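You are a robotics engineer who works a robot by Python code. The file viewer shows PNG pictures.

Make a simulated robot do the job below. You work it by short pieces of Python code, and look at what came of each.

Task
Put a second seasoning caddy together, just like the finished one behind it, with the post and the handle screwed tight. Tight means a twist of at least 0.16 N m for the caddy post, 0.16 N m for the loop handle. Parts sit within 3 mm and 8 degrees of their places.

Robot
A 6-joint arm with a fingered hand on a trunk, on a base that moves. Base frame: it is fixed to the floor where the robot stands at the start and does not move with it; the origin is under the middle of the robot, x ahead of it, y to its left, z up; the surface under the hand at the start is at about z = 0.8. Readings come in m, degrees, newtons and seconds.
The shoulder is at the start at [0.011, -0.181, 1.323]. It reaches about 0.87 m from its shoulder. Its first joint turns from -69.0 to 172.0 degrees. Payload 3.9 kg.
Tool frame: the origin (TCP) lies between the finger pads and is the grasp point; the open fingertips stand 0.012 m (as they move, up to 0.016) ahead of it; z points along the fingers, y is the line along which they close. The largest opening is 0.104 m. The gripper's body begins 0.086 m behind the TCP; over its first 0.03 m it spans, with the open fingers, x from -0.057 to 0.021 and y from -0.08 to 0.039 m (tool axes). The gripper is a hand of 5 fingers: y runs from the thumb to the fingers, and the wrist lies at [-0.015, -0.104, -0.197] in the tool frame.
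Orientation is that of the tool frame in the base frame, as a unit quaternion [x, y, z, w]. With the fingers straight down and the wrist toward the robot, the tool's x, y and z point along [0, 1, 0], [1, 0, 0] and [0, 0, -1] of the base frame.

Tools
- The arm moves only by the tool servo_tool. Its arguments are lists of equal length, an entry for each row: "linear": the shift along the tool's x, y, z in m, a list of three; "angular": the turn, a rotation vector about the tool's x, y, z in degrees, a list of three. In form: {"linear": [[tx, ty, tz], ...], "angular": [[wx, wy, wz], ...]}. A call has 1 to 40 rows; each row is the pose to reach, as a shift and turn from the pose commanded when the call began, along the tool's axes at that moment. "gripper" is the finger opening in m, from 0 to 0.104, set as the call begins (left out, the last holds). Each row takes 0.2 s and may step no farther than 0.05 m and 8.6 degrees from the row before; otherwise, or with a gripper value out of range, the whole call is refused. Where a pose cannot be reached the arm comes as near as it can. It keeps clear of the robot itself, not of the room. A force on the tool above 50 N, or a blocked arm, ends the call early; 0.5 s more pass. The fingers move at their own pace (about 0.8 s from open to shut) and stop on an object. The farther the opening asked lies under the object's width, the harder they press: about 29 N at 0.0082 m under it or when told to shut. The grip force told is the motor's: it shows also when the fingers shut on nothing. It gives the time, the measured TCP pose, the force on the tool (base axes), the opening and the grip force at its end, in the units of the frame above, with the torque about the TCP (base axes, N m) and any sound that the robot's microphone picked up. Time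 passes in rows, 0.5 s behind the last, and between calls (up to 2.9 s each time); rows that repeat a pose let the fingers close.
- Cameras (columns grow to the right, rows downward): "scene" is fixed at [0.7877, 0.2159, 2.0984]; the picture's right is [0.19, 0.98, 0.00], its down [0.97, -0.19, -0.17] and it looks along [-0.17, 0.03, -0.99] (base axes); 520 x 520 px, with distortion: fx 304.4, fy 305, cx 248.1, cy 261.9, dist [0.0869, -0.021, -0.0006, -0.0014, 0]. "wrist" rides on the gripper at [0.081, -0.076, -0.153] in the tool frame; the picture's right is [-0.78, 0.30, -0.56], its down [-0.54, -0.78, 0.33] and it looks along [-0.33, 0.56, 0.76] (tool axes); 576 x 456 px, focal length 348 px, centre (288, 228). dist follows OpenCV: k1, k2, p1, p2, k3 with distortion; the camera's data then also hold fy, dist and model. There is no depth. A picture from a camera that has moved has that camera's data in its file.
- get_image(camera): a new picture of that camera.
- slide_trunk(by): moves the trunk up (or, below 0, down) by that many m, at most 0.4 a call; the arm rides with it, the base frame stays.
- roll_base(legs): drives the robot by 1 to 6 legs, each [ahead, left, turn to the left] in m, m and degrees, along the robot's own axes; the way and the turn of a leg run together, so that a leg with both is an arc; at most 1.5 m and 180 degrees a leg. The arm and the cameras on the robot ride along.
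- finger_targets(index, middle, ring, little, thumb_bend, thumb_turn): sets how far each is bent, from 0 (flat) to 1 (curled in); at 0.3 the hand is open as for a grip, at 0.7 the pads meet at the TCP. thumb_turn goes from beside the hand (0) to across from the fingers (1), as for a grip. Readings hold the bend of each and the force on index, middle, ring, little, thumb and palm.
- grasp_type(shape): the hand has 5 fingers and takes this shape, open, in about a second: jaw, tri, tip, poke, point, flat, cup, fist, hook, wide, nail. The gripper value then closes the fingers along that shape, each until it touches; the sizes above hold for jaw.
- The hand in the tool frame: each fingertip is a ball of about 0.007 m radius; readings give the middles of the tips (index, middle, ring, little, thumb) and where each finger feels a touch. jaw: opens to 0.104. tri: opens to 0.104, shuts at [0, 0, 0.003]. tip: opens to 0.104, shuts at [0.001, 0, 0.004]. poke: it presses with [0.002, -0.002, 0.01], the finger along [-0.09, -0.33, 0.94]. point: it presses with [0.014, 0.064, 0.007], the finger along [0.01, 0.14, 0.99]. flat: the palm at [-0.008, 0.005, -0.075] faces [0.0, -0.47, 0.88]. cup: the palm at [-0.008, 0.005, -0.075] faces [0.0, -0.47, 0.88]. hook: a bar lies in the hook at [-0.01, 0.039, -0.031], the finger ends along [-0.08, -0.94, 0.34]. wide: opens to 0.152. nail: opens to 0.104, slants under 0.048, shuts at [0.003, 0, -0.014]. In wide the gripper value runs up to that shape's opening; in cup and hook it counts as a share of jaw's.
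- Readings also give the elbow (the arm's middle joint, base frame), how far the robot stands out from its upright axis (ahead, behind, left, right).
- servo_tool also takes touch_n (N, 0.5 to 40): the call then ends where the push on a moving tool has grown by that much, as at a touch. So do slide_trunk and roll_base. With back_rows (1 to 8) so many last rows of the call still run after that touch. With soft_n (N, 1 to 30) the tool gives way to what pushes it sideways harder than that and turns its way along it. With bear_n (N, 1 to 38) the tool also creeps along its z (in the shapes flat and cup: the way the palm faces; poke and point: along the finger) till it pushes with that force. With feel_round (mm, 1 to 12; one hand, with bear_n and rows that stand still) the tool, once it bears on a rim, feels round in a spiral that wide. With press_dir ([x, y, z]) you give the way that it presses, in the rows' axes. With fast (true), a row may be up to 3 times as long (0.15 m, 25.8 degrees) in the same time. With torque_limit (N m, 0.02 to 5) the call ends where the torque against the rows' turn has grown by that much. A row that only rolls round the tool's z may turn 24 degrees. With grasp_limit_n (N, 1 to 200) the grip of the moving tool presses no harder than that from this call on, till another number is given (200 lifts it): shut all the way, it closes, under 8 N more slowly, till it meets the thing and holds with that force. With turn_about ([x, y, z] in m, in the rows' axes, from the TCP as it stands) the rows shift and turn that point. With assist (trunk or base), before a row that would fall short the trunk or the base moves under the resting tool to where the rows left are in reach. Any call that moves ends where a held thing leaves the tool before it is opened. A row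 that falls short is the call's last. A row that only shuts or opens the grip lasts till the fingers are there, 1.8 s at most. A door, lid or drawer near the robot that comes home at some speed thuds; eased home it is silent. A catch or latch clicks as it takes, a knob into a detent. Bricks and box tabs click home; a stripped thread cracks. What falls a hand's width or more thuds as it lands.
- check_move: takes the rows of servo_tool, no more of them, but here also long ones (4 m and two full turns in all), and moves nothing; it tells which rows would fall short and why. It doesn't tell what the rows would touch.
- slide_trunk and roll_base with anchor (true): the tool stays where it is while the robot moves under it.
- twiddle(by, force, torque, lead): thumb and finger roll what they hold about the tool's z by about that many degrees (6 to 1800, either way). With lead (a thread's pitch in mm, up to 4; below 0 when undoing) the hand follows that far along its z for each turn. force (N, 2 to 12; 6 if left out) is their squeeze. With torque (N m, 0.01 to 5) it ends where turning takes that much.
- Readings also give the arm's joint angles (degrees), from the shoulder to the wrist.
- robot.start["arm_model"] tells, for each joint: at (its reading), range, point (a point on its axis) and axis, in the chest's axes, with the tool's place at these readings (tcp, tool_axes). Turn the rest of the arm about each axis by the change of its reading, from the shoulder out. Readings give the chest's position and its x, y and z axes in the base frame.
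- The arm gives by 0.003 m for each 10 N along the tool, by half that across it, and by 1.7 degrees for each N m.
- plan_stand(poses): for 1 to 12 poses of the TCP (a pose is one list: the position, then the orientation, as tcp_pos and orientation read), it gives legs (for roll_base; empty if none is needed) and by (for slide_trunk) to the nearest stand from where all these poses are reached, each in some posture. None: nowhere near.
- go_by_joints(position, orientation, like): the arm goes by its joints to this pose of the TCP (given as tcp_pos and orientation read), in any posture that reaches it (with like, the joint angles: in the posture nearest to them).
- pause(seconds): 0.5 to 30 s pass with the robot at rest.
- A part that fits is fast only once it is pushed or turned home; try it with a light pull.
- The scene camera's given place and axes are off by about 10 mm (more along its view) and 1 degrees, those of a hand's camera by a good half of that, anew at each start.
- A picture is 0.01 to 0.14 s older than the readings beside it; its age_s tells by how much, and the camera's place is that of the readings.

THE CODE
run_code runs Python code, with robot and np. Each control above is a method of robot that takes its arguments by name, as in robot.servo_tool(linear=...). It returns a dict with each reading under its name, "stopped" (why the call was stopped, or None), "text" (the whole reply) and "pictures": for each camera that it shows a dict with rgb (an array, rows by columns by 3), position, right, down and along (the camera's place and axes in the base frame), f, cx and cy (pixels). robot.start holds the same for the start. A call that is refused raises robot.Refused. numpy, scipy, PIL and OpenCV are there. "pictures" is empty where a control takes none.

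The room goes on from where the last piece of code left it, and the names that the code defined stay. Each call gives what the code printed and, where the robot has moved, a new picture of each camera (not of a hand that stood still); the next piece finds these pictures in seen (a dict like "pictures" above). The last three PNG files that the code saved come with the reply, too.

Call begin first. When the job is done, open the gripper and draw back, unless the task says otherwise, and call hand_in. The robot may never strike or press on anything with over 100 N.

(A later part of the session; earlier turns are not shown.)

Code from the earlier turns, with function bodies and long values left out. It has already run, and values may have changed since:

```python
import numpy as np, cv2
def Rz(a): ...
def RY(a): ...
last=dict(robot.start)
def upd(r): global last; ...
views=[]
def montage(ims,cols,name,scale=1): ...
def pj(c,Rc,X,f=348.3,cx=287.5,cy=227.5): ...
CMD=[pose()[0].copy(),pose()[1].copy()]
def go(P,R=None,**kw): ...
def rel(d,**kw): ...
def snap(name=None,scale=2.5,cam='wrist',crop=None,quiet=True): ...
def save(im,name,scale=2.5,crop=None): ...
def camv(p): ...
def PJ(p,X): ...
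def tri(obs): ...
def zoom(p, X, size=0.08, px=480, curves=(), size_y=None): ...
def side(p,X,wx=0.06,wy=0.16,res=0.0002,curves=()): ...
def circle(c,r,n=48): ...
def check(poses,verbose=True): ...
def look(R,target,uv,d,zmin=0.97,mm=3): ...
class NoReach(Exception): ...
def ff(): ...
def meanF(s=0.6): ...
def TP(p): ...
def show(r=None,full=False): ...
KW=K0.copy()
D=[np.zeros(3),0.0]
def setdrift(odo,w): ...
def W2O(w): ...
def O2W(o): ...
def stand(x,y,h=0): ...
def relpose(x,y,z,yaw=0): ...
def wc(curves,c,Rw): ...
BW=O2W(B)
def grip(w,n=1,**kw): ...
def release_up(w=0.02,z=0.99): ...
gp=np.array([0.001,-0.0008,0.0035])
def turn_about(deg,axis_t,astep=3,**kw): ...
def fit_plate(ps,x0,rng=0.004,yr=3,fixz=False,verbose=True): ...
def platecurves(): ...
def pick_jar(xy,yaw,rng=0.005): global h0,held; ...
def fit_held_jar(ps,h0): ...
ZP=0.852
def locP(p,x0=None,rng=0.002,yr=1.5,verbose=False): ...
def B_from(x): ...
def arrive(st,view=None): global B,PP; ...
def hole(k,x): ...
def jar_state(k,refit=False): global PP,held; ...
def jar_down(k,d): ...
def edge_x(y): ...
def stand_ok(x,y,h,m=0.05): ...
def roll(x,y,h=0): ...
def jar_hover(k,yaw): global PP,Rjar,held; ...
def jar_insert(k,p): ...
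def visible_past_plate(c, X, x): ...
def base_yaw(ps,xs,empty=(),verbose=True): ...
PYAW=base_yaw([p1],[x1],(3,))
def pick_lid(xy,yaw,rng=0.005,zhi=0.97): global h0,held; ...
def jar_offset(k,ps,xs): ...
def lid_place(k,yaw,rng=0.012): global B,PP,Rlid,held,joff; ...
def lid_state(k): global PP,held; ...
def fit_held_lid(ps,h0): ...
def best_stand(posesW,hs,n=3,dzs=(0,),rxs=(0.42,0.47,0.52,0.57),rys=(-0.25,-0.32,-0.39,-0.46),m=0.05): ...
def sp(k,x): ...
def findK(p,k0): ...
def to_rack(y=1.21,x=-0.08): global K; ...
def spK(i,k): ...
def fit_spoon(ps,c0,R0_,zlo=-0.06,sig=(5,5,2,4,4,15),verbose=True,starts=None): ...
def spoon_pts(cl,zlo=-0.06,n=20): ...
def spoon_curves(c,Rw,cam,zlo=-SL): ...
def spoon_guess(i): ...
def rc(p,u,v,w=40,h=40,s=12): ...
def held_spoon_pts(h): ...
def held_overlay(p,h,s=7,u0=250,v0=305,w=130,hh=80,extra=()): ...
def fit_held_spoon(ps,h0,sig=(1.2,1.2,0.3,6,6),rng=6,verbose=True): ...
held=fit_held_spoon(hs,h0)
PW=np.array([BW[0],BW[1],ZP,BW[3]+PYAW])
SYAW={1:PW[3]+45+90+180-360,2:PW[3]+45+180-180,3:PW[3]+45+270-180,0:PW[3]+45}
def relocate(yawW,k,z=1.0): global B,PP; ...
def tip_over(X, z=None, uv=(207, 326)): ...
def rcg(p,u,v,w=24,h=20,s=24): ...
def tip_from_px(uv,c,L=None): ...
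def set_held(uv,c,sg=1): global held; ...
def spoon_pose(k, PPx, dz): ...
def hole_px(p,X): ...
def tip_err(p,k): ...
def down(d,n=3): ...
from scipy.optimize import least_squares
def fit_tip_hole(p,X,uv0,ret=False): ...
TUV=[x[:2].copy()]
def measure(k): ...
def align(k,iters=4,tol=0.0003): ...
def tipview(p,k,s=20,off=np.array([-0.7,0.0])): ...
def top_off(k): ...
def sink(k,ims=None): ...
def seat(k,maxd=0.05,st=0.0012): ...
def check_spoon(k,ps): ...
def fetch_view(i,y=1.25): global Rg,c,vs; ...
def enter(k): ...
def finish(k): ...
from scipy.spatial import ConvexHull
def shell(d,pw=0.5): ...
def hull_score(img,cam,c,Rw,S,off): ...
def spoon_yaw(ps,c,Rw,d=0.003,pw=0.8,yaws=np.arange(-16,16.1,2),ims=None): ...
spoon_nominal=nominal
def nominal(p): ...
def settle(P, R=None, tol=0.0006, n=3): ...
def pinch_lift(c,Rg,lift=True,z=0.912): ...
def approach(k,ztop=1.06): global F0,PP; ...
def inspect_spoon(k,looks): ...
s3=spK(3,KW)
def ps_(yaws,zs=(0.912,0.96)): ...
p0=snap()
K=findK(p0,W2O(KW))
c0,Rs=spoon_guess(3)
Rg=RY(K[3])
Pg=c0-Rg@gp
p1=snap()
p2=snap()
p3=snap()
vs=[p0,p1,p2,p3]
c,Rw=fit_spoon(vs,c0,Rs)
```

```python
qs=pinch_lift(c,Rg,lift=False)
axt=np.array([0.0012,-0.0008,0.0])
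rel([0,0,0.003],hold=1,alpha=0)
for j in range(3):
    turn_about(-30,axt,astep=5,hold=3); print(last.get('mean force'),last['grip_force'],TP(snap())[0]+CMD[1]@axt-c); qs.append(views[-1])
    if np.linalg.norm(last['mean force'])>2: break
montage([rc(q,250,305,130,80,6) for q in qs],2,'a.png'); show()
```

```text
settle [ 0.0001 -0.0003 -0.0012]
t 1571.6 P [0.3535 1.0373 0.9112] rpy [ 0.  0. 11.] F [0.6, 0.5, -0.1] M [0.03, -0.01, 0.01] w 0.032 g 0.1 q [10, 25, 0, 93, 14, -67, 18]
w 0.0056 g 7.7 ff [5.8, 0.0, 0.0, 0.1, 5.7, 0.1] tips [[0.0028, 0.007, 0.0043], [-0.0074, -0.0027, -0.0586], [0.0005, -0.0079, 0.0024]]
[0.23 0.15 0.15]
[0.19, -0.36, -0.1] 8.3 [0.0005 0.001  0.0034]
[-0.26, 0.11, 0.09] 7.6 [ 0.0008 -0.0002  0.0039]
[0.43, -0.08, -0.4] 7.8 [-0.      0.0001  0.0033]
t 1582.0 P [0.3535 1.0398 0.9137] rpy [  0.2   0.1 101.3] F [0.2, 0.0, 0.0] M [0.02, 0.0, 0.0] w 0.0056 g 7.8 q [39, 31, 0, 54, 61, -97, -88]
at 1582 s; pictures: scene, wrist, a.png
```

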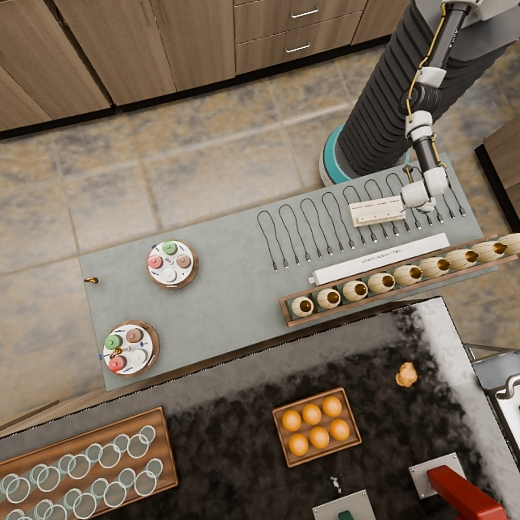

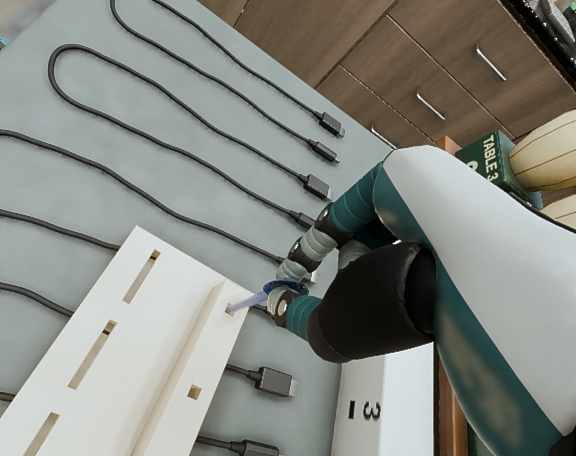

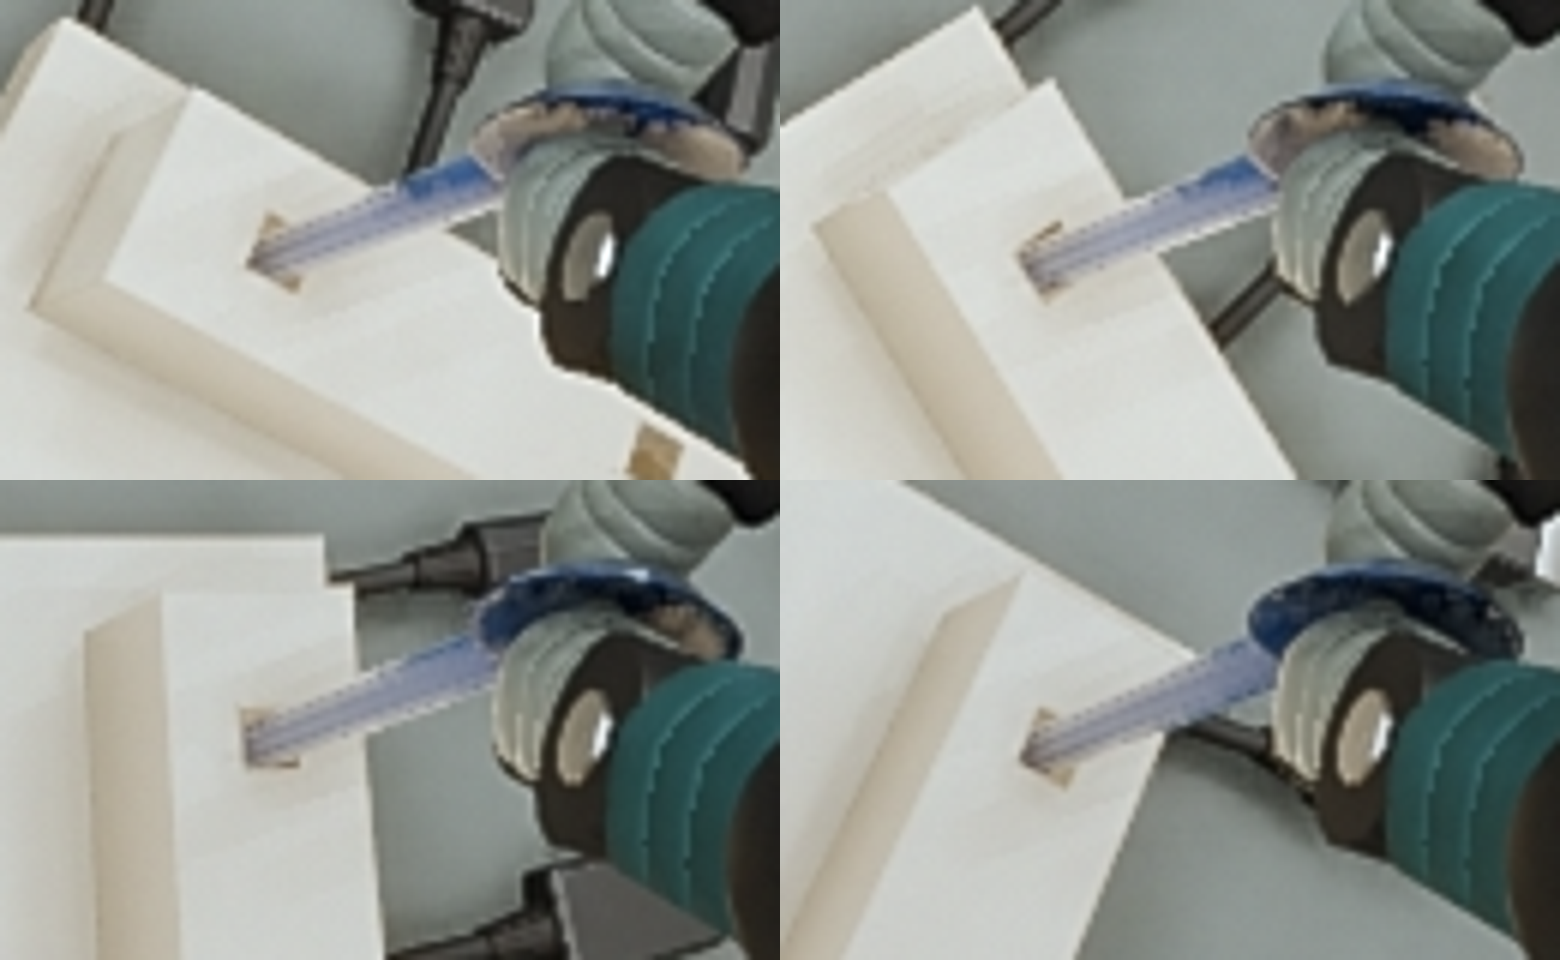

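```python
rel([0,0,-0.0025],step=0.001,hold=2,alpha=0); print(last['mean force']); release_up(0.03,0.965)
upd(robot.pause(seconds=1)); vs=[snap()]
Pc=np.array([c[0],c[1],0.965])
for y in (45,0,-45,-90):
    go(Pc,RY(K[3]+y),hold=3); vs.append(snap())
show()
c0=spK(3,K)+[0,0,0.069]; c,Rw=fit_spoon(vs,c0,Rz(K[3])); print(c,c-c0,np.degrees(np.arctan2(Rw[1,1],Rw[0,1]))-K[3])
montage([side(v,c-[0,0,0.03],wx=0.06,wy=0.12,res=0.0002,curves=spoon_curves(c,Rw,camv(v)[0],-0.068)) for v in vs],5,'b.png')
```

```text
[0.23, -0.13, 0.26]
after opening [-0.05 -0.15 -0.17] [0.0, 0.0, 0.1, 0.0, 0.1, 0.0]
t 1599.5 P [0.3554 1.0382 0.9638] rpy [  0.1   0.2 -78.9] F [-1.0, -0.2, 0.2] M [0.02, 0.04, 0.0] w 0.029 g 0.1 q [34, 8, 0, 68, -31, -106, 93]
spoon fit [ 1.57  0.13 -0.69 -0.92  0.36  1.69] -6.54
[0.3544 1.0382 0.9096] [ 0.0015  0.0004 -0.0007] 91.68871346948976
at 1600 s; pictures: scene, wrist, b.png
```

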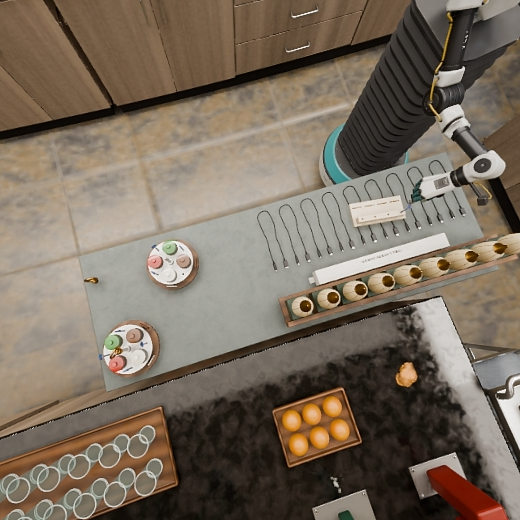

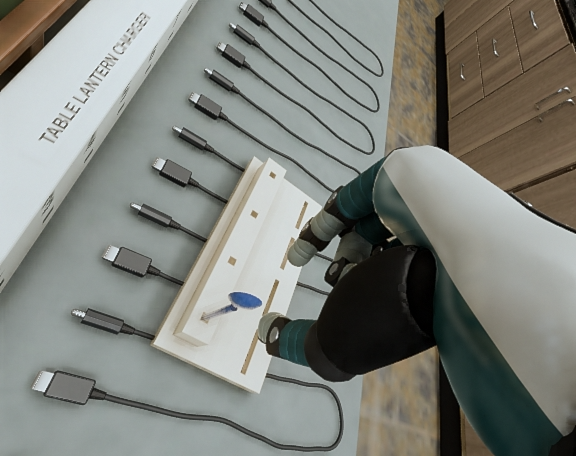

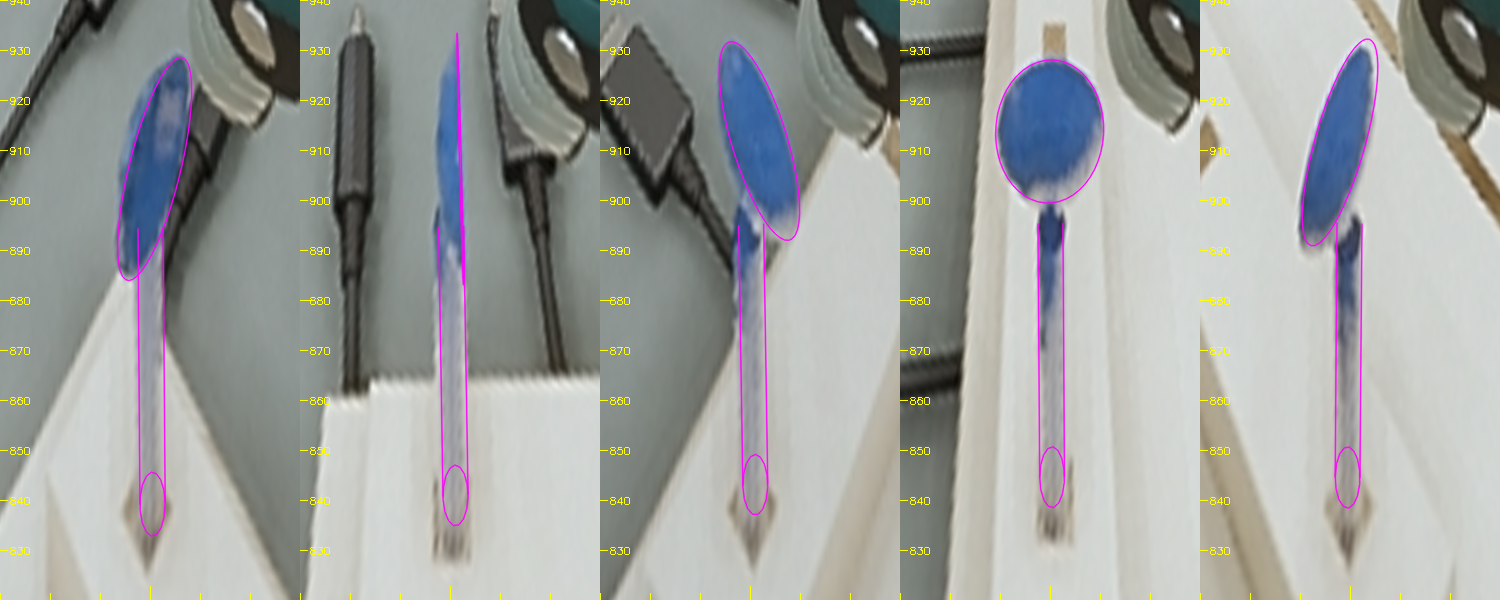

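```python
Rg=RY(K[3]-88.5)
Pg=c-Rg@gp-Rg[:,1]*0.0018; Pg[2]=0.912
go([Pg[0],Pg[1],0.945],Rg,hold=2); go(Pg,Rg,hold=2,touch_n=3)
if last['stopped']: raise Exception('touch')
print('settle',settle(Pg)); show(); qs=[snap()]
grip(0.012,n=3); grip(0.0,n=7,grasp_limit_n=8); ff(); print(meanF()); qs.append(snap())
if last['grip_force']>5:
    rel([0,0,0.02],step=0.005,touch_n=3); ff(); print(meanF()); qs.append(snap())
montage([rc(q,250,305,130,80,6) for q in qs],2,'a.png')
```

```text
settle [-0.0002  0.0004 -0.0001]
t 1602.6 P [0.3533 1.0395 0.9116] rpy [  0.2   0.1 -77.6] F [-0.3, 0.1, 0.1] M [0.01, 0.02, 0.0] w 0.029 g 0.1 q [32, 8, 0, 62, -30, -99, 96]
w 0.0035 g 8.3 ff [6.6, 0.0, 0.1, 0.0, 6.4, 0.1] tips [[0.0021, 0.0071, 0.0045], [-0.0088, -0.0025, -0.0582], [0.0002, -0.0085, 0.0017]]
[0.14 0.13 0.1 ]
w 0.0033 g 8.1 ff [6.7, 0.0, 0.0, 0.0, 6.7, 0.1] tips [[0.0021, 0.0071, 0.0045], [-0.0088, -0.0025, -0.0582], [0.0011, -0.0077, 0.0026]]
[-0.21 -0.21 -0.26]
at 1609 s; pictures: scene, wrist, a.png
```

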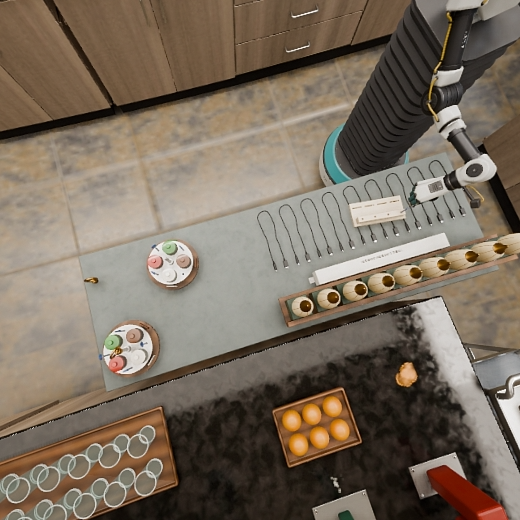

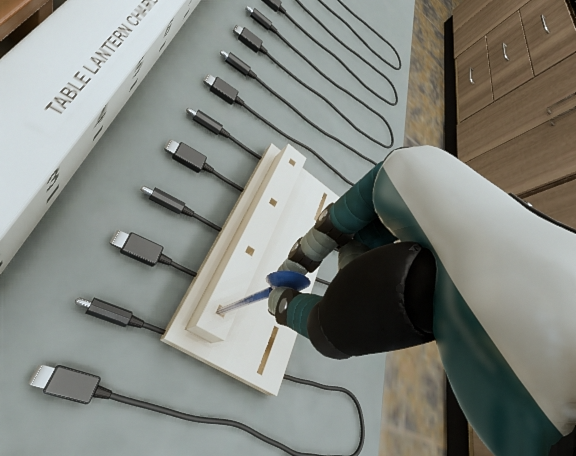

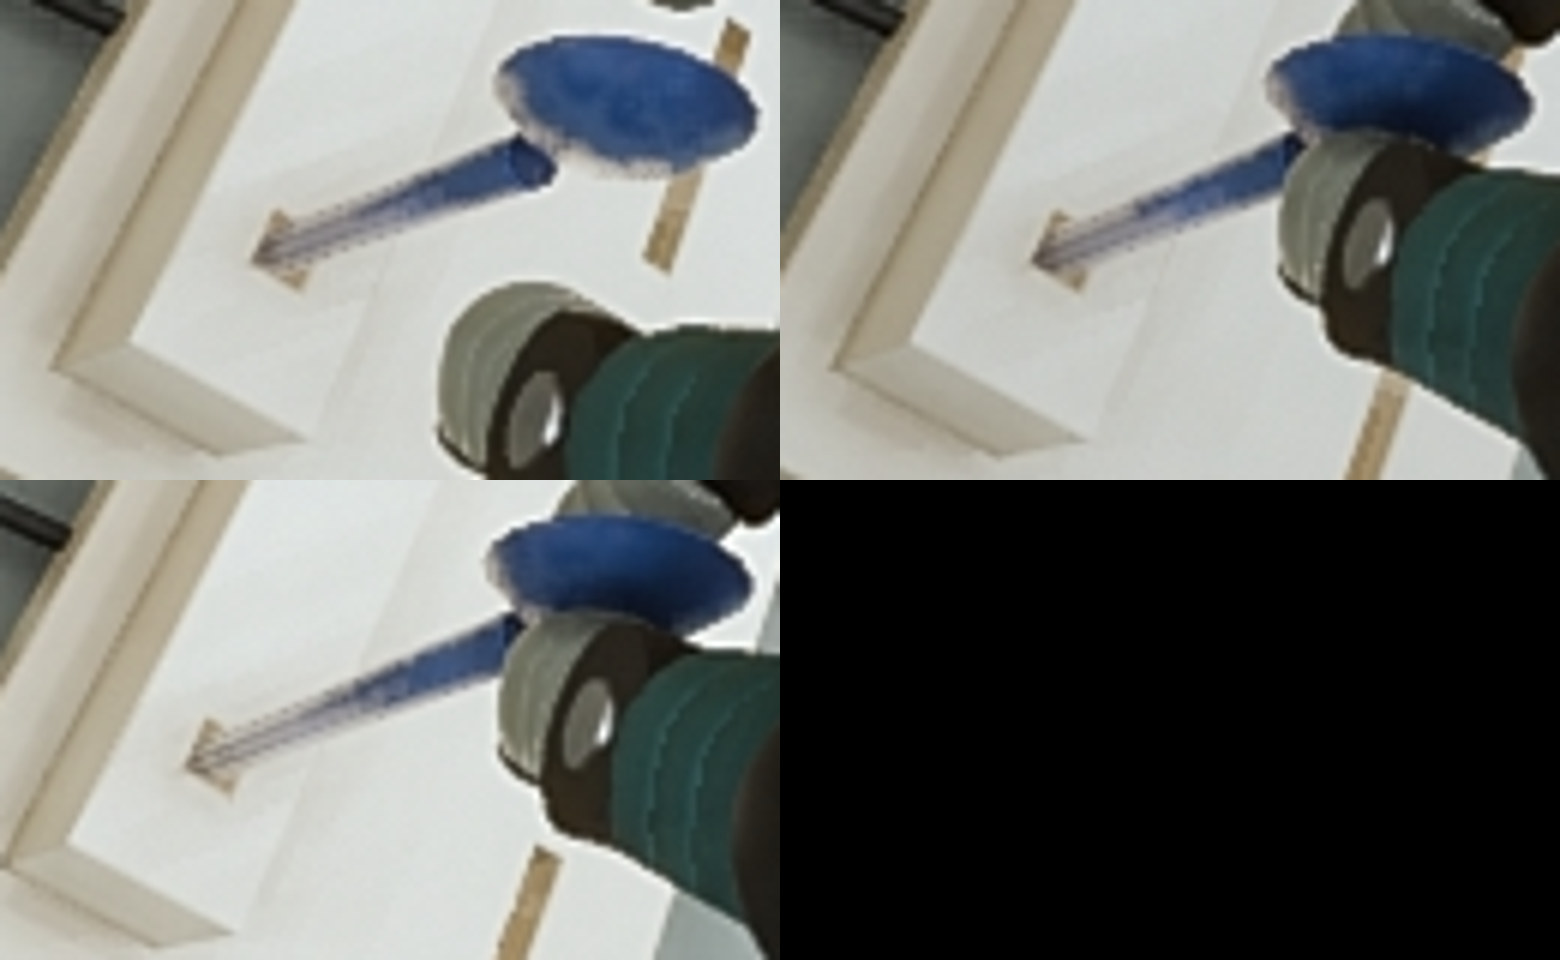

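```python
rel([0,0,0.025],step=0.006,touch_n=3); rel([0,0,0.045],step=0.015)
go(CMD[0],RY(K[3]+5),astep=5,hold=1); ff()
go(*relpose(0.50,-0.36,1.08,0),hold=2)
print(stand_ok(0.06,0.38,0))
stand(-0.09,0.95,0); stand(0.06,0.38,0); ff()
h=sp(0,PW); go(W2O([h[0],h[1],1.08]),RY(SYAW[0]+D[1]),hold=2); p=snap()
b=W2O(BW); PP=fit_plate([p],[b[0],b[1],ZP,b[3]+PYAW],rng=0.03,yr=3)
save(zoom(p,PP[:3],size=0.22,px=700,curves=[circle(sp(k,PP),0.0035) for k in range(4)]),'b.png',1)
montage([rc(p,250,305,130,80,8),rcg(p,208,318,26,16,40)],1,'a.png')
```

```text
w 0.0034 g 8.3 ff [6.6, 0.1, 0.1, 0.0, 6.4, 0.1] tips [[0.0011, 0.0063, 0.0035], [-0.0088, -0.0025, -0.0582], [0.0001, -0.0075, 0.0018]]
True
base [-0.2057, 0.8933, 12.0] asked [-0.202  0.894 12.344] None []
base [0.0643, 0.3627, 12.5] asked [ 0.066  0.369 12.344] None []
w 0.004 g 7.8 ff [6.3, 0.0, 0.1, 0.0, 6.3, 0.0] tips [[0.002, 0.0072, 0.0051], [-0.0088, -0.0025, -0.0582], [0.0008, -0.0084, 0.0022]]
plate [0.5939 0.0777 0.8525 2.576 ] score 5.9
at 1626 s; pictures: scene, wrist, b.png, a.png
```

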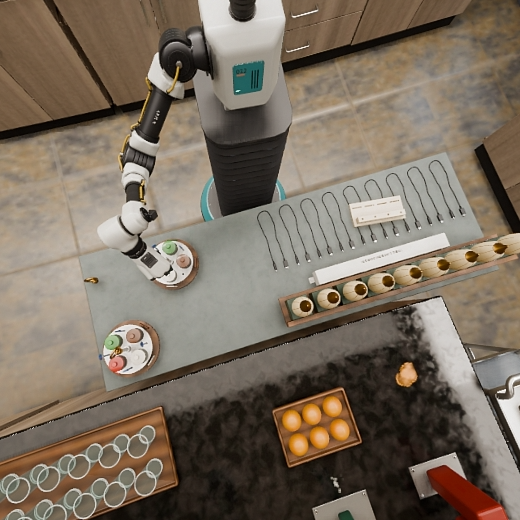

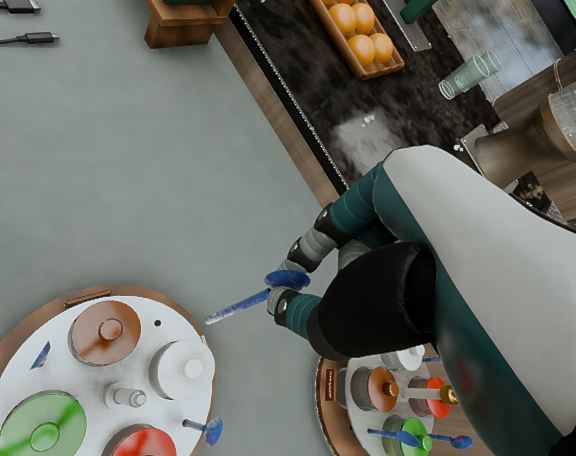

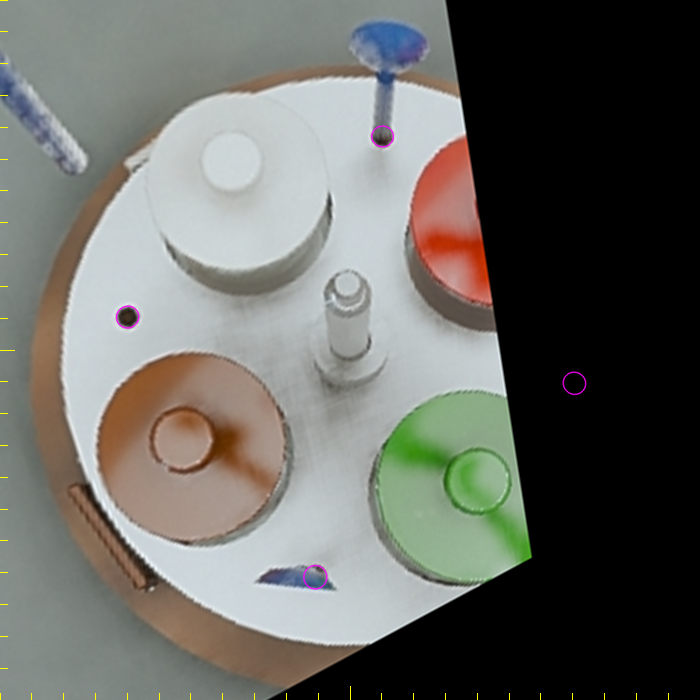

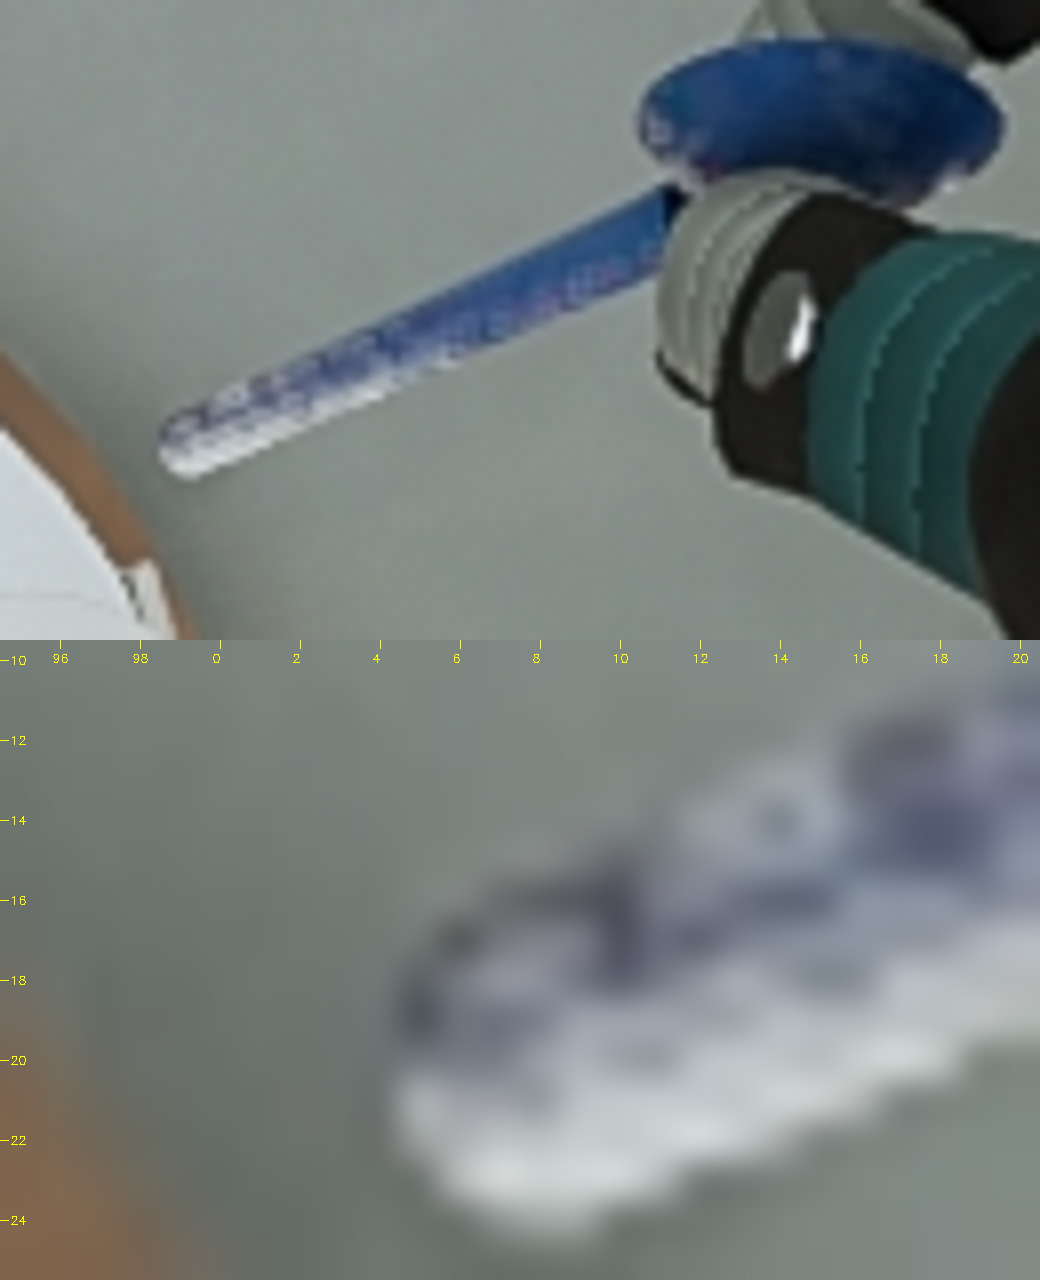

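```python
B=B_from(PP); setdrift(B,BW)
set_held((208.3,320.0),[0.002,0.0008,0.003],sg=-1); TUV[0]=np.array([208.3,320.0]); ov=held_overlay(p,held)
q=approach(0)
montage([ov,held_overlay(q,held,extra=[circle(sp(0,PP),0.003)])],1,'b.png')
e,p=measure(0)
```

```text
tip in tool [ 0.0012 -0.0051  0.1078]
[0.6426 0.128  1.0304] [ 0.4155 -3.22   47.576 ]
[ -1.61   2.02 -12.77] 56.3 [0.0012 0.0013 1.    ]
[  0.5    1.02 -12.7 ] 47.9 [0.001  0.0021 1.    ]
[ -0.53  -0.79 -12.35] 54.1 [0.0008 0.0028 1.    ]
  uv [206.67 321.15] hole [206.96 322.49] cost 2.0 err [ 2.39 -0.77 -5.59] top off [-0.8  1.5] z 0.9658
at 1637 s; pictures: scene, wrist, b.png
```

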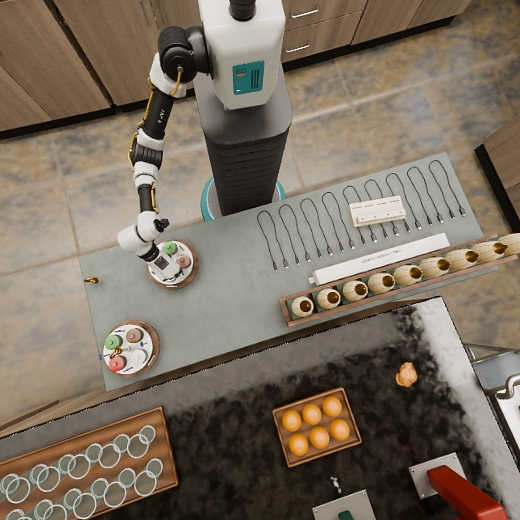

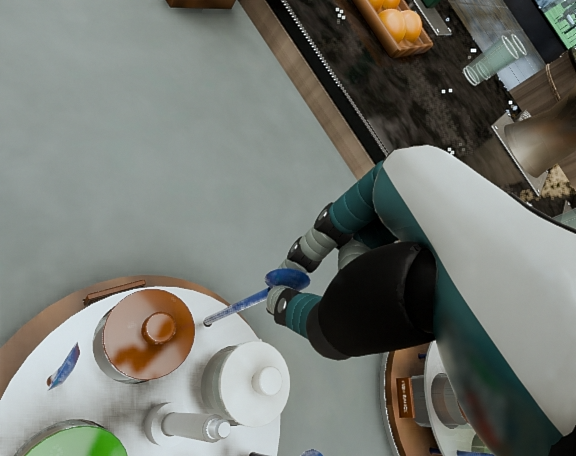

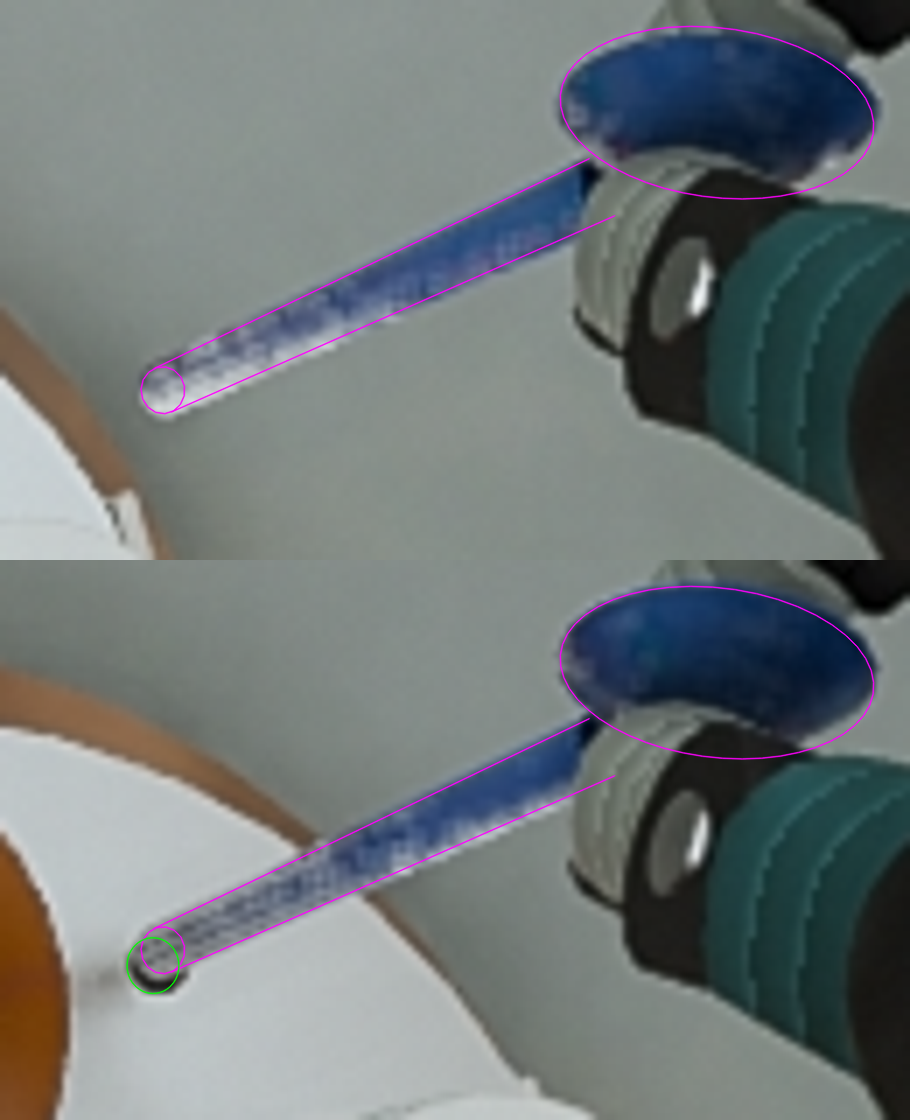

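```python
_locP=locP
PP[2]=0.8523
def locP(p,x0=None,rng=0.002,yr=1.5,verbose=False): return fit_plate([p],PP if x0 is None else x0,rng=rng,yr=yr,fixz=True,verbose=verbose)
held['c']=np.array([0.002,0.0005,0.003])
ok=enter(0); print(ok)
```

```text
uv [200.45 323.89] hole [207.34 322.46] cost 2.0 err [ 8.03 -0.32 -5.79] top off [-1.3  1.3] z 0.9658
  uv [206.39 320.97] hole [203.57 323.35] cost 1.8 err [-0.23 -0.78 -5.58] top off [1.8 1. ] z 0.9658
  uv [206.32 320.86] hole [203.66 321.81] cost 2.0 err [ 0.09  0.19 -5.33] top off [ 1.5 -0.1] z 0.9656
[ 0.28 -0.51  0.06]
  uv [206.53 320.76] hole [205.25 321.15] cost 1.8 err [-0.02  0.14 -2.38] top off [ 1.4 -0. ] z 0.9626
0 [ 0.14 -0.48 -0.49] [0.6439 0.128  0.9612]
1 [ 0.29  0.12 -0.04] [0.6446 0.1267 0.9609]
2 [ 0.   -0.02 -0.09] [0.6443 0.1265 0.9583]
3 [-0.17 -0.27  0.31] [0.6439 0.1267 0.958 ]
4 [-0.35  0.11  0.2 ] [0.644  0.128  0.9566]
5 [ 0.01 -0.19 -0.4 ] [0.6445 0.1276 0.9559]
True
at 1645 s; pictures: scene, wrist, a.png
```

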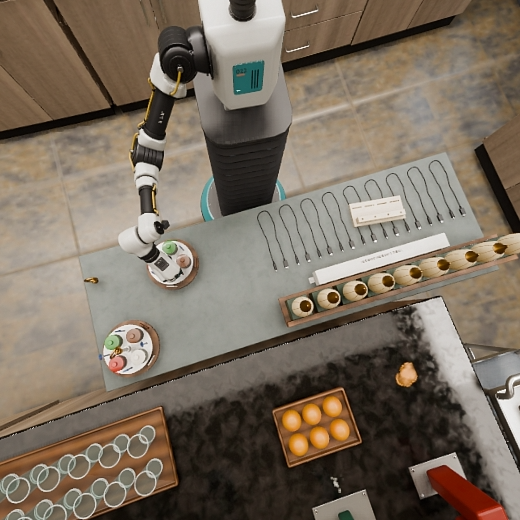

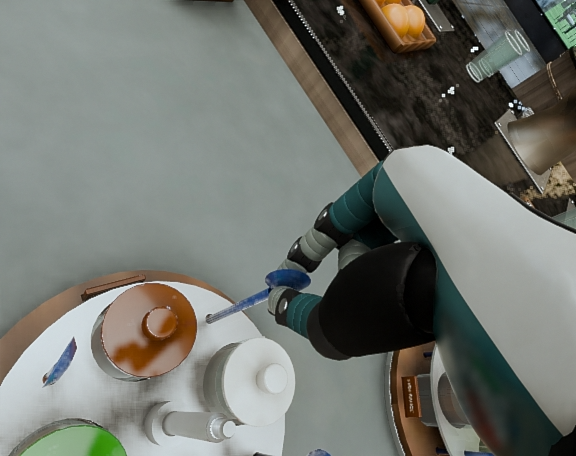

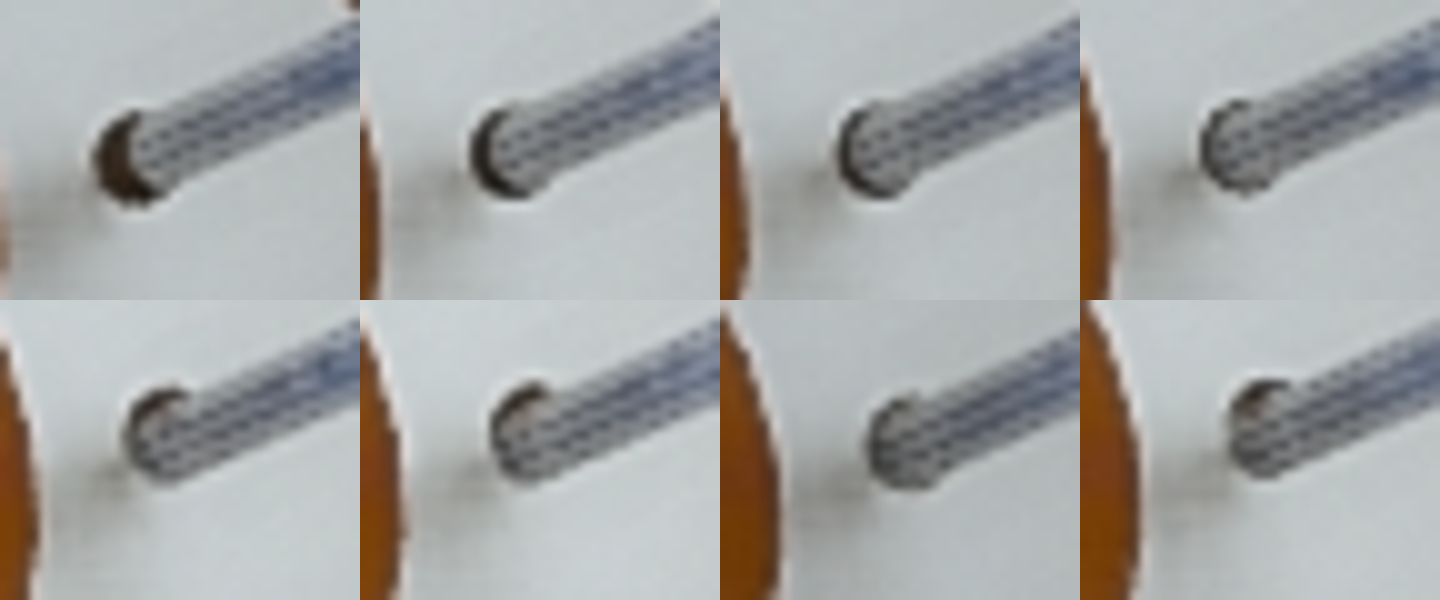

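```python
Hs=[v['H'] for v in views[-12:] if 'H' in v]; print(np.array(Hs)); H0=np.mean(Hs,0)
_top_off=top_off
def top_off(k):
    p=snap(); P,R=TP(p); return P+R@held['c']-H0,p
done=False
if sink(0):
    dep,t=seat(0); print(dep,t); ff()
    if t and 0.040<dep<0.046:
        rel([0,0,0.0006],hold=1,alpha=0); release_up(0.019,0.98); done=True
top_off=_top_off; locP=_locP
if done:
    y=SYAW[0]; grip(0.032,n=2); upd(robot.pause(seconds=1)); ps=[snap()]; h1=sp(0,PP)
    for yaw,dx,dy in [(y,-0.05,-0.06),(y+20,-0.05,-0.04),(y-20,-0.05,-0.06),(y-50,-0.04,-0.05)]:
        try: go(h1*[1,1,0]+Rz(D[1]+yaw)@[dx,dy,0]+[0,0,0.99],RY(D[1]+yaw),hold=3); ps.append(snap())
        except NoReach: pass
    Pp=fit_plate(ps[1:],PP); PP=Pp; c0=sp(0,Pp)+[0,0,0.062]; c,Rw=fit_spoon(ps,c0,Rz(Pp[3]+135)); Rn=spoon_nominal(0,Pp,c,Rw); ims=[]
    print('off',((c-c0)*1e3).round(1),'tilt',np.degrees(np.arccos(Rw[2,2])).round(1),'yaw',spoon_yaw(ps,c,Rn,0.004,ims=ims)); montage(ims,len(ims),'a.png')
```

```text
[[0.6421 0.1295 0.8523]
 [0.6424 0.1294 0.8523]
 [0.6419 0.1293 0.8523]
 [0.6421 0.1289 0.8523]
 [0.6419 0.1297 0.8523]]
off [  1.4   0.1 100.7] ->depth 0.01 [-0.04  0.12  0.16]
off [ 1.7 -0.8 93.9] ->depth 0.018 [ 0.03  0.02 -0.05]
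off [-0.7  0.7 87. ] ->depth 0.026 [ 0.11 -0.24  0.11]
off [-0.3  0.1 79.5] ->depth 0.03 [ 0.03 -0.57 -0.12]
off [-0.7  0.7] depth before 31.2 [-0.13 -0.1   0.12]
off [-0.6  0.3] depth before 32.2 [ 0.32 -0.07  0.23]
off [-1.2  0.4] depth before 32.1 [ 0.39 -0.19 -0.31]
off [-1.2  0.7] depth before 33.9 [ 0.23 -0.06  0.1 ]
off [-1.7 -0.7] depth before 34.7 [-0.03 -0.25  0.03]
off [-1.  -0.3] depth before 35.9 [ 0.09 -0.06  0.1 ]
off [-1.  -0.1] depth before 36.8 [-0.08  0.12 -0.16]
off [-1.9 -1. ] depth before 38.8 [ 0.08 -0.3  -0.08]
off [-0.7 -0. ] depth before 40.5 [0.34 0.17 0.42]
off [-1.5 -0.4] depth before 40.8 [0.42 0.07 0.19]
off [-1.4  0.7] depth before 41.8 [-0.2  -0.25  0.27]
off [-2.1 -0.5] depth before 43.6 [ 0.   -0.15  1.7 ]
0.04375491823111345 True
w 0.0034 g 8.1 ff [6.8, 0.1, 0.0, 0.1, 6.6, 0.1] tips [[0.002, 0.0072, 0.0051], [-0.0088, -0.0025, -0.0582], [0.0012, -0.0077, 0.0019]]
after opening [ 0.19 -0.25  0.14] [0.1, 0.0, 0.0, 0.0, 0.0, 0.0]
plate [0.5942 0.0772 0.8519 2.586 ] score 5.7
spoon fit [ 0.31  2.35  1.21 -1.86  0.69  2.46] -7.42
off [-1.8 -1.5  1.2] tilt 2.0 yaw (2.0302686971312283, [np.float64(6.0), np.float64(2.0), np.float64(0.0), np.float64(0.0), np.float64(2.0)], np.float64(6.2876260833301485))
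at 1676 s; pictures: scene, wrist, a.png
```

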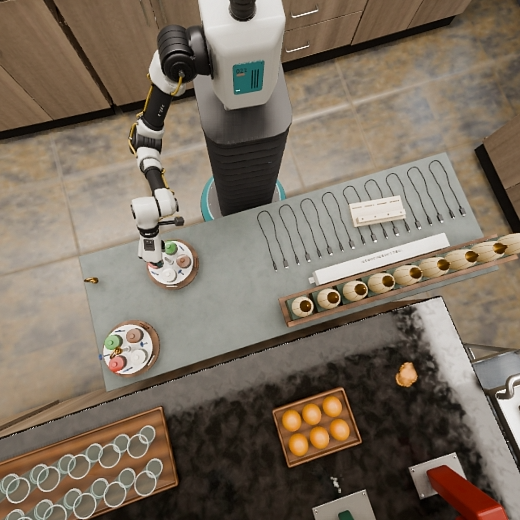

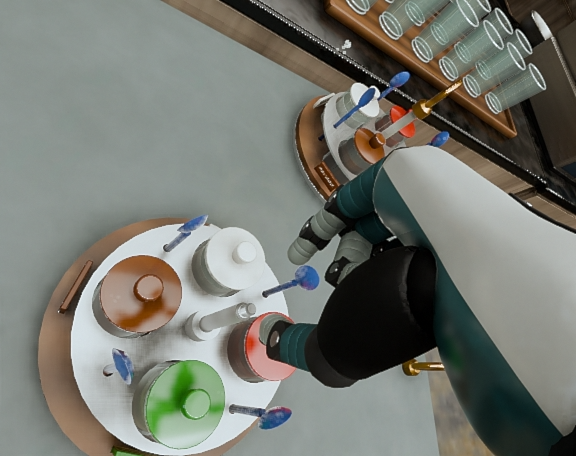

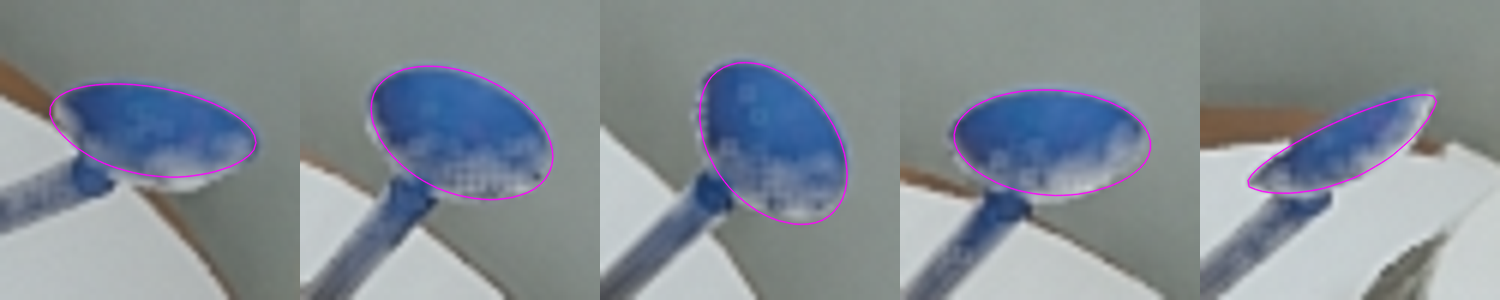

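```python
B=B_from(PP); setdrift(B,BW)
go([CMD[0][0],CMD[0][1],1.04]); go(*relpose(0.50,-0.36,1.04,0),hold=1)
stand(0.03,0.04,0)
HW=np.array([0.527,-0.351,0.798]); Hh=W2O(HW)
hv=[]
for yaw,uv,d in [(0,(200,250),0.27),(45,(200,250),0.25),(-45,(200,250),0.25),(0,(260,120),0.24),(-45,(260,120),0.24)]:
    q=look(RY(D[1]+yaw),Hh+[0,0,0.03],uv,d,0.93)
    if q: hv.append(q)
montage([zoom(q,Hh+[0,0,0.03],0.1,400) for q in hv],3,'a.png')
```

```text
base [0.1028, 0.0421, 13.0] asked [ 0.103  0.041 12.136] None []
CHECK would fall short: row 4, 5 (row 4: the arm can't take that pose from this posture; short by 0.019 m and 5.0 degrees; no clear posture reaches the last pose from here; it does with the base -0.1 m ahead and 0.0 to the left; it does with the tool turned by [-6.0, 29.0, 0.0] degrees about the base axes; with assist the robot looks for a place from which the rows are in reach)
skip [ 0.4874 -0.3201  0.931 ]
CHECK would fall short: row 4 (row 4: the arm would meet the robot's body; short by 0.033 m and 0.0 degrees; the last pose is in reach with the trunk moved by -0.05 m; with assist the robot looks for a place from which the rows are in reach)
skip [ 0.4824 -0.1662  0.931 ]
at 1689 s; pictures: scene, wrist, a.png
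```

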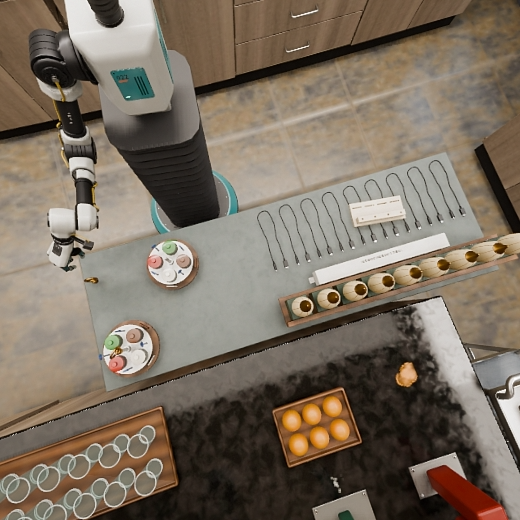

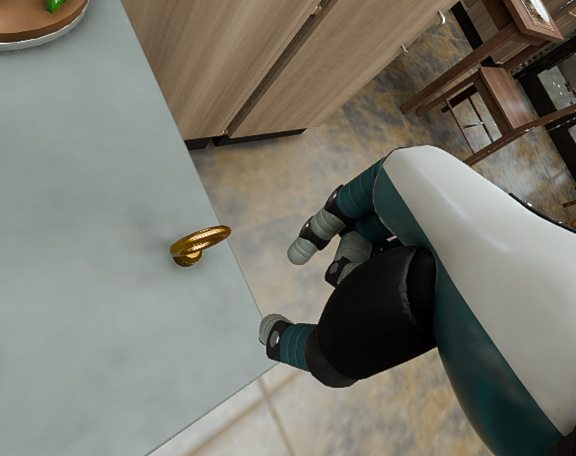

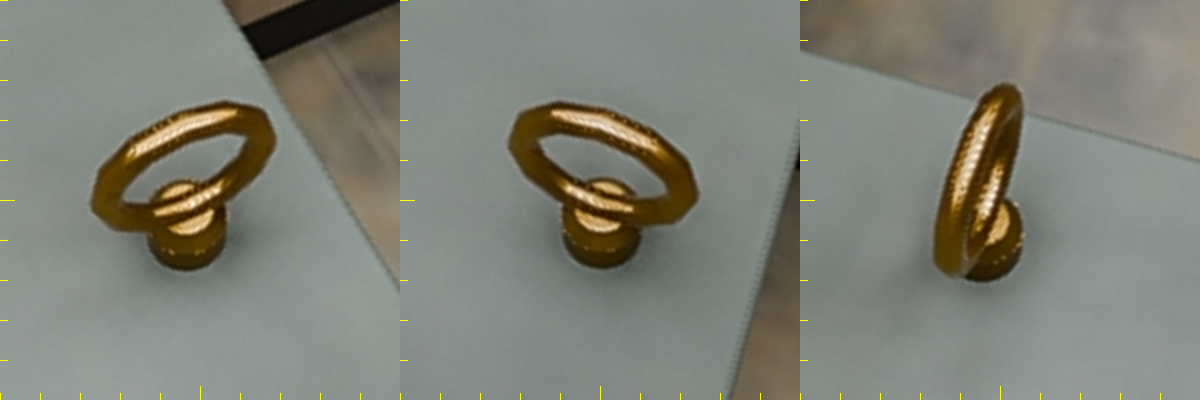

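```python
for yaw,uv,d in [(22,(240,110),0.26),(60,(240,130),0.26)]:
    q=look(RY(D[1]+yaw),Hh+[0,0,0.03],uv,d,0.92)
    if q: hv.append(q)
HG=dict(R=0.021,r=0.0037,zc=0.037,rc=0.011,hc=0.013,rn=0.007,hn=0.016)
def brass(im):
    f=im.astype(float); s=(f[...,0]-f[...,2])/(f.sum(2)/3+10); return np.clip((s-0.05)/0.55,0,1)
def seg_d(Pq,A,Bq,ra,rb):
    ab=Bq-A; t=np.clip(((Pq[:,None]-A)*ab).sum(2)/((ab*ab).sum(1)+1e-12),0,1); return (np.linalg.norm(Pq[:,None]-A-t[...,None]*ab,axis=2)-(ra+t*(rb-ra))).min(1)
def poly_d(Pq,uv):
    e=ConvexHull(uv).equations; return (Pq@e[:,:2].T+e[:,2]).max(1)
def handle_sd(cam_,c,Rw,Pq,g=None):
    # signed distance in pixels; handle frame: origin at the collar's underside, ring in the x-z plane
    g=g or HG; cc,Rc=cam_; a=np.linspace(0,2*np.pi,25); X=c+np.stack([g['R']*np.sin(a),0*a,g['zc']+g['R']*np.cos(a)],1)@Rw.T
    uv=pj(cc,Rc,X); Y=(X-cc)@Rc; rr=g['r']*348.3/Y[:,2]*np.sqrt(np.linalg.norm(Y,axis=1)/Y[:,2])
    d=seg_d(Pq,uv[:-1],uv[1:],rr[:-1],rr[1:])
    C=np.vstack([circle([0,0,0],g['rc'],25)[:-1],circle([0,0,g['hc']],g['rc'],25)[:-1]]); return np.minimum(d,poly_d(Pq,pj(cc,Rc,c+C@Rw.T)))
def handle_data(p,c,Rw,cam_=None,band=6):
    cam_=cam_ or camv(p); u,v=pj(*cam_,(c+Rw@[0,0,0.03])[None])[0].round().astype(int); w=75
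    yy,xx=np.mgrid[max(0,v-w):min(456,v+w),max(0,u-w):min(576,u+w)]; Pq=np.stack([xx.ravel(),yy.ravel()],1).astype(float)
    m=brass(p['rgb'])[yy,xx].ravel(); k=np.abs(handle_sd(cam_,c,Rw,Pq))<band
    return cam_,Pq[k],m[k]
def handle_curves(c,Rw,g=None):
    g=g or HG; a=np.linspace(0,2*np.pi,49); f=lambda r:np.stack([r*np.sin(a),0*a,g['zc']+r*np.cos(a)],1)
    return wc([f(g['R']),circle([0,0,0],g['rc']),circle([0,0,g['hc']],g['rc'])],c,Rw)
sg_=lambda d:1/(1+np.exp(np.clip(d/0.5,-30,30)))
def fit_handle(ps,c,yaw,geo=False,fitz=False,bands=(14,6,3)):
    g=dict(HG); c=np.array(c,float)
    for band in bands:
        dat=[handle_data(p,c,Rz(yaw),band=band) for p in ps]; s=band/6
        def mk(x):
            gg=dict(g)
            if geo and band<10:
                for j,n in enumerate(('R','r','zc','rc','hc')): gg[n]=g[n]+x[4+j]*1e-3
            return c+np.array([x[0],x[1],x[2]*fitz])*1e-3,yaw+x[3],gg
        def res(x):
            cc,y,gg=mk(x); return np.concatenate([sg_(handle_sd(cm,cc,Rz(y),Pq,gg)/max(1,s*1.5))-m for cm,Pq,m in dat]+[0.02*x])
        r=least_squares(res,np.zeros(9),loss='soft_l1',f_scale=0.4,diff_step=None,x_scale=1,max_nfev=25); c,yaw,g=mk(r.x)
    print('handle',c,round(yaw,1),{k:round(v*1e3,1) for k,v in g.items()},round(r.cost,1)); return c,yaw,g
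X0,_=tri([(q,PJ(q,Hh)[0]) for q in hv]); 
best=None
for y0 in (0,45,90,135):
    c_,y_,g_=fit_handle(hv[:3],Hh,y0,bands=(20,8)); 
```

```text
>> ["out of reach, approached as far as the arm can: row 8 (row 8: the arm can't take that pose from this posture; short by 0.007 m and 3.0 degrees)"]
  [sync] dev 0.0406 16.2
CHECK would fall short: row 6 (row 6: the arm is stretched; short by 0.011 m and 5.0 degrees; the last pose is in reach with the trunk moved by -0.05 m; with assist the robot looks for a place from which the rows are in reach)
skip [ 0.6747 -0.4051  0.9211]
handle [ 0.6754 -0.2345  0.798 ] -73.7 {'R': 21.0, 'r': 3.7, 'zc': 37.0, 'rc': 11.0, 'hc': 13.0, 'rn': 7.0, 'hn': 16.0} 120.7
handle [ 0.6754 -0.2345  0.798 ] 106.3 {'R': 21.0, 'r': 3.7, 'zc': 37.0, 'rc': 11.0, 'hc': 13.0, 'rn': 7.0, 'hn': 16.0} 121.0
handle [ 0.6754 -0.2345  0.798 ] 106.3 {'R': 21.0, 'r': 3.7, 'zc': 37.0, 'rc': 11.0, 'hc': 13.0, 'rn': 7.0, 'hn': 16.0} 120.8
handle [ 0.6754 -0.2345  0.798 ] 106.3 {'R': 21.0, 'r': 3.7, 'zc': 37.0, 'rc': 11.0, 'hc': 13.0, 'rn': 7.0, 'hn': 16.0} 120.8
at 1692 s; pictures: scene, wrist
```

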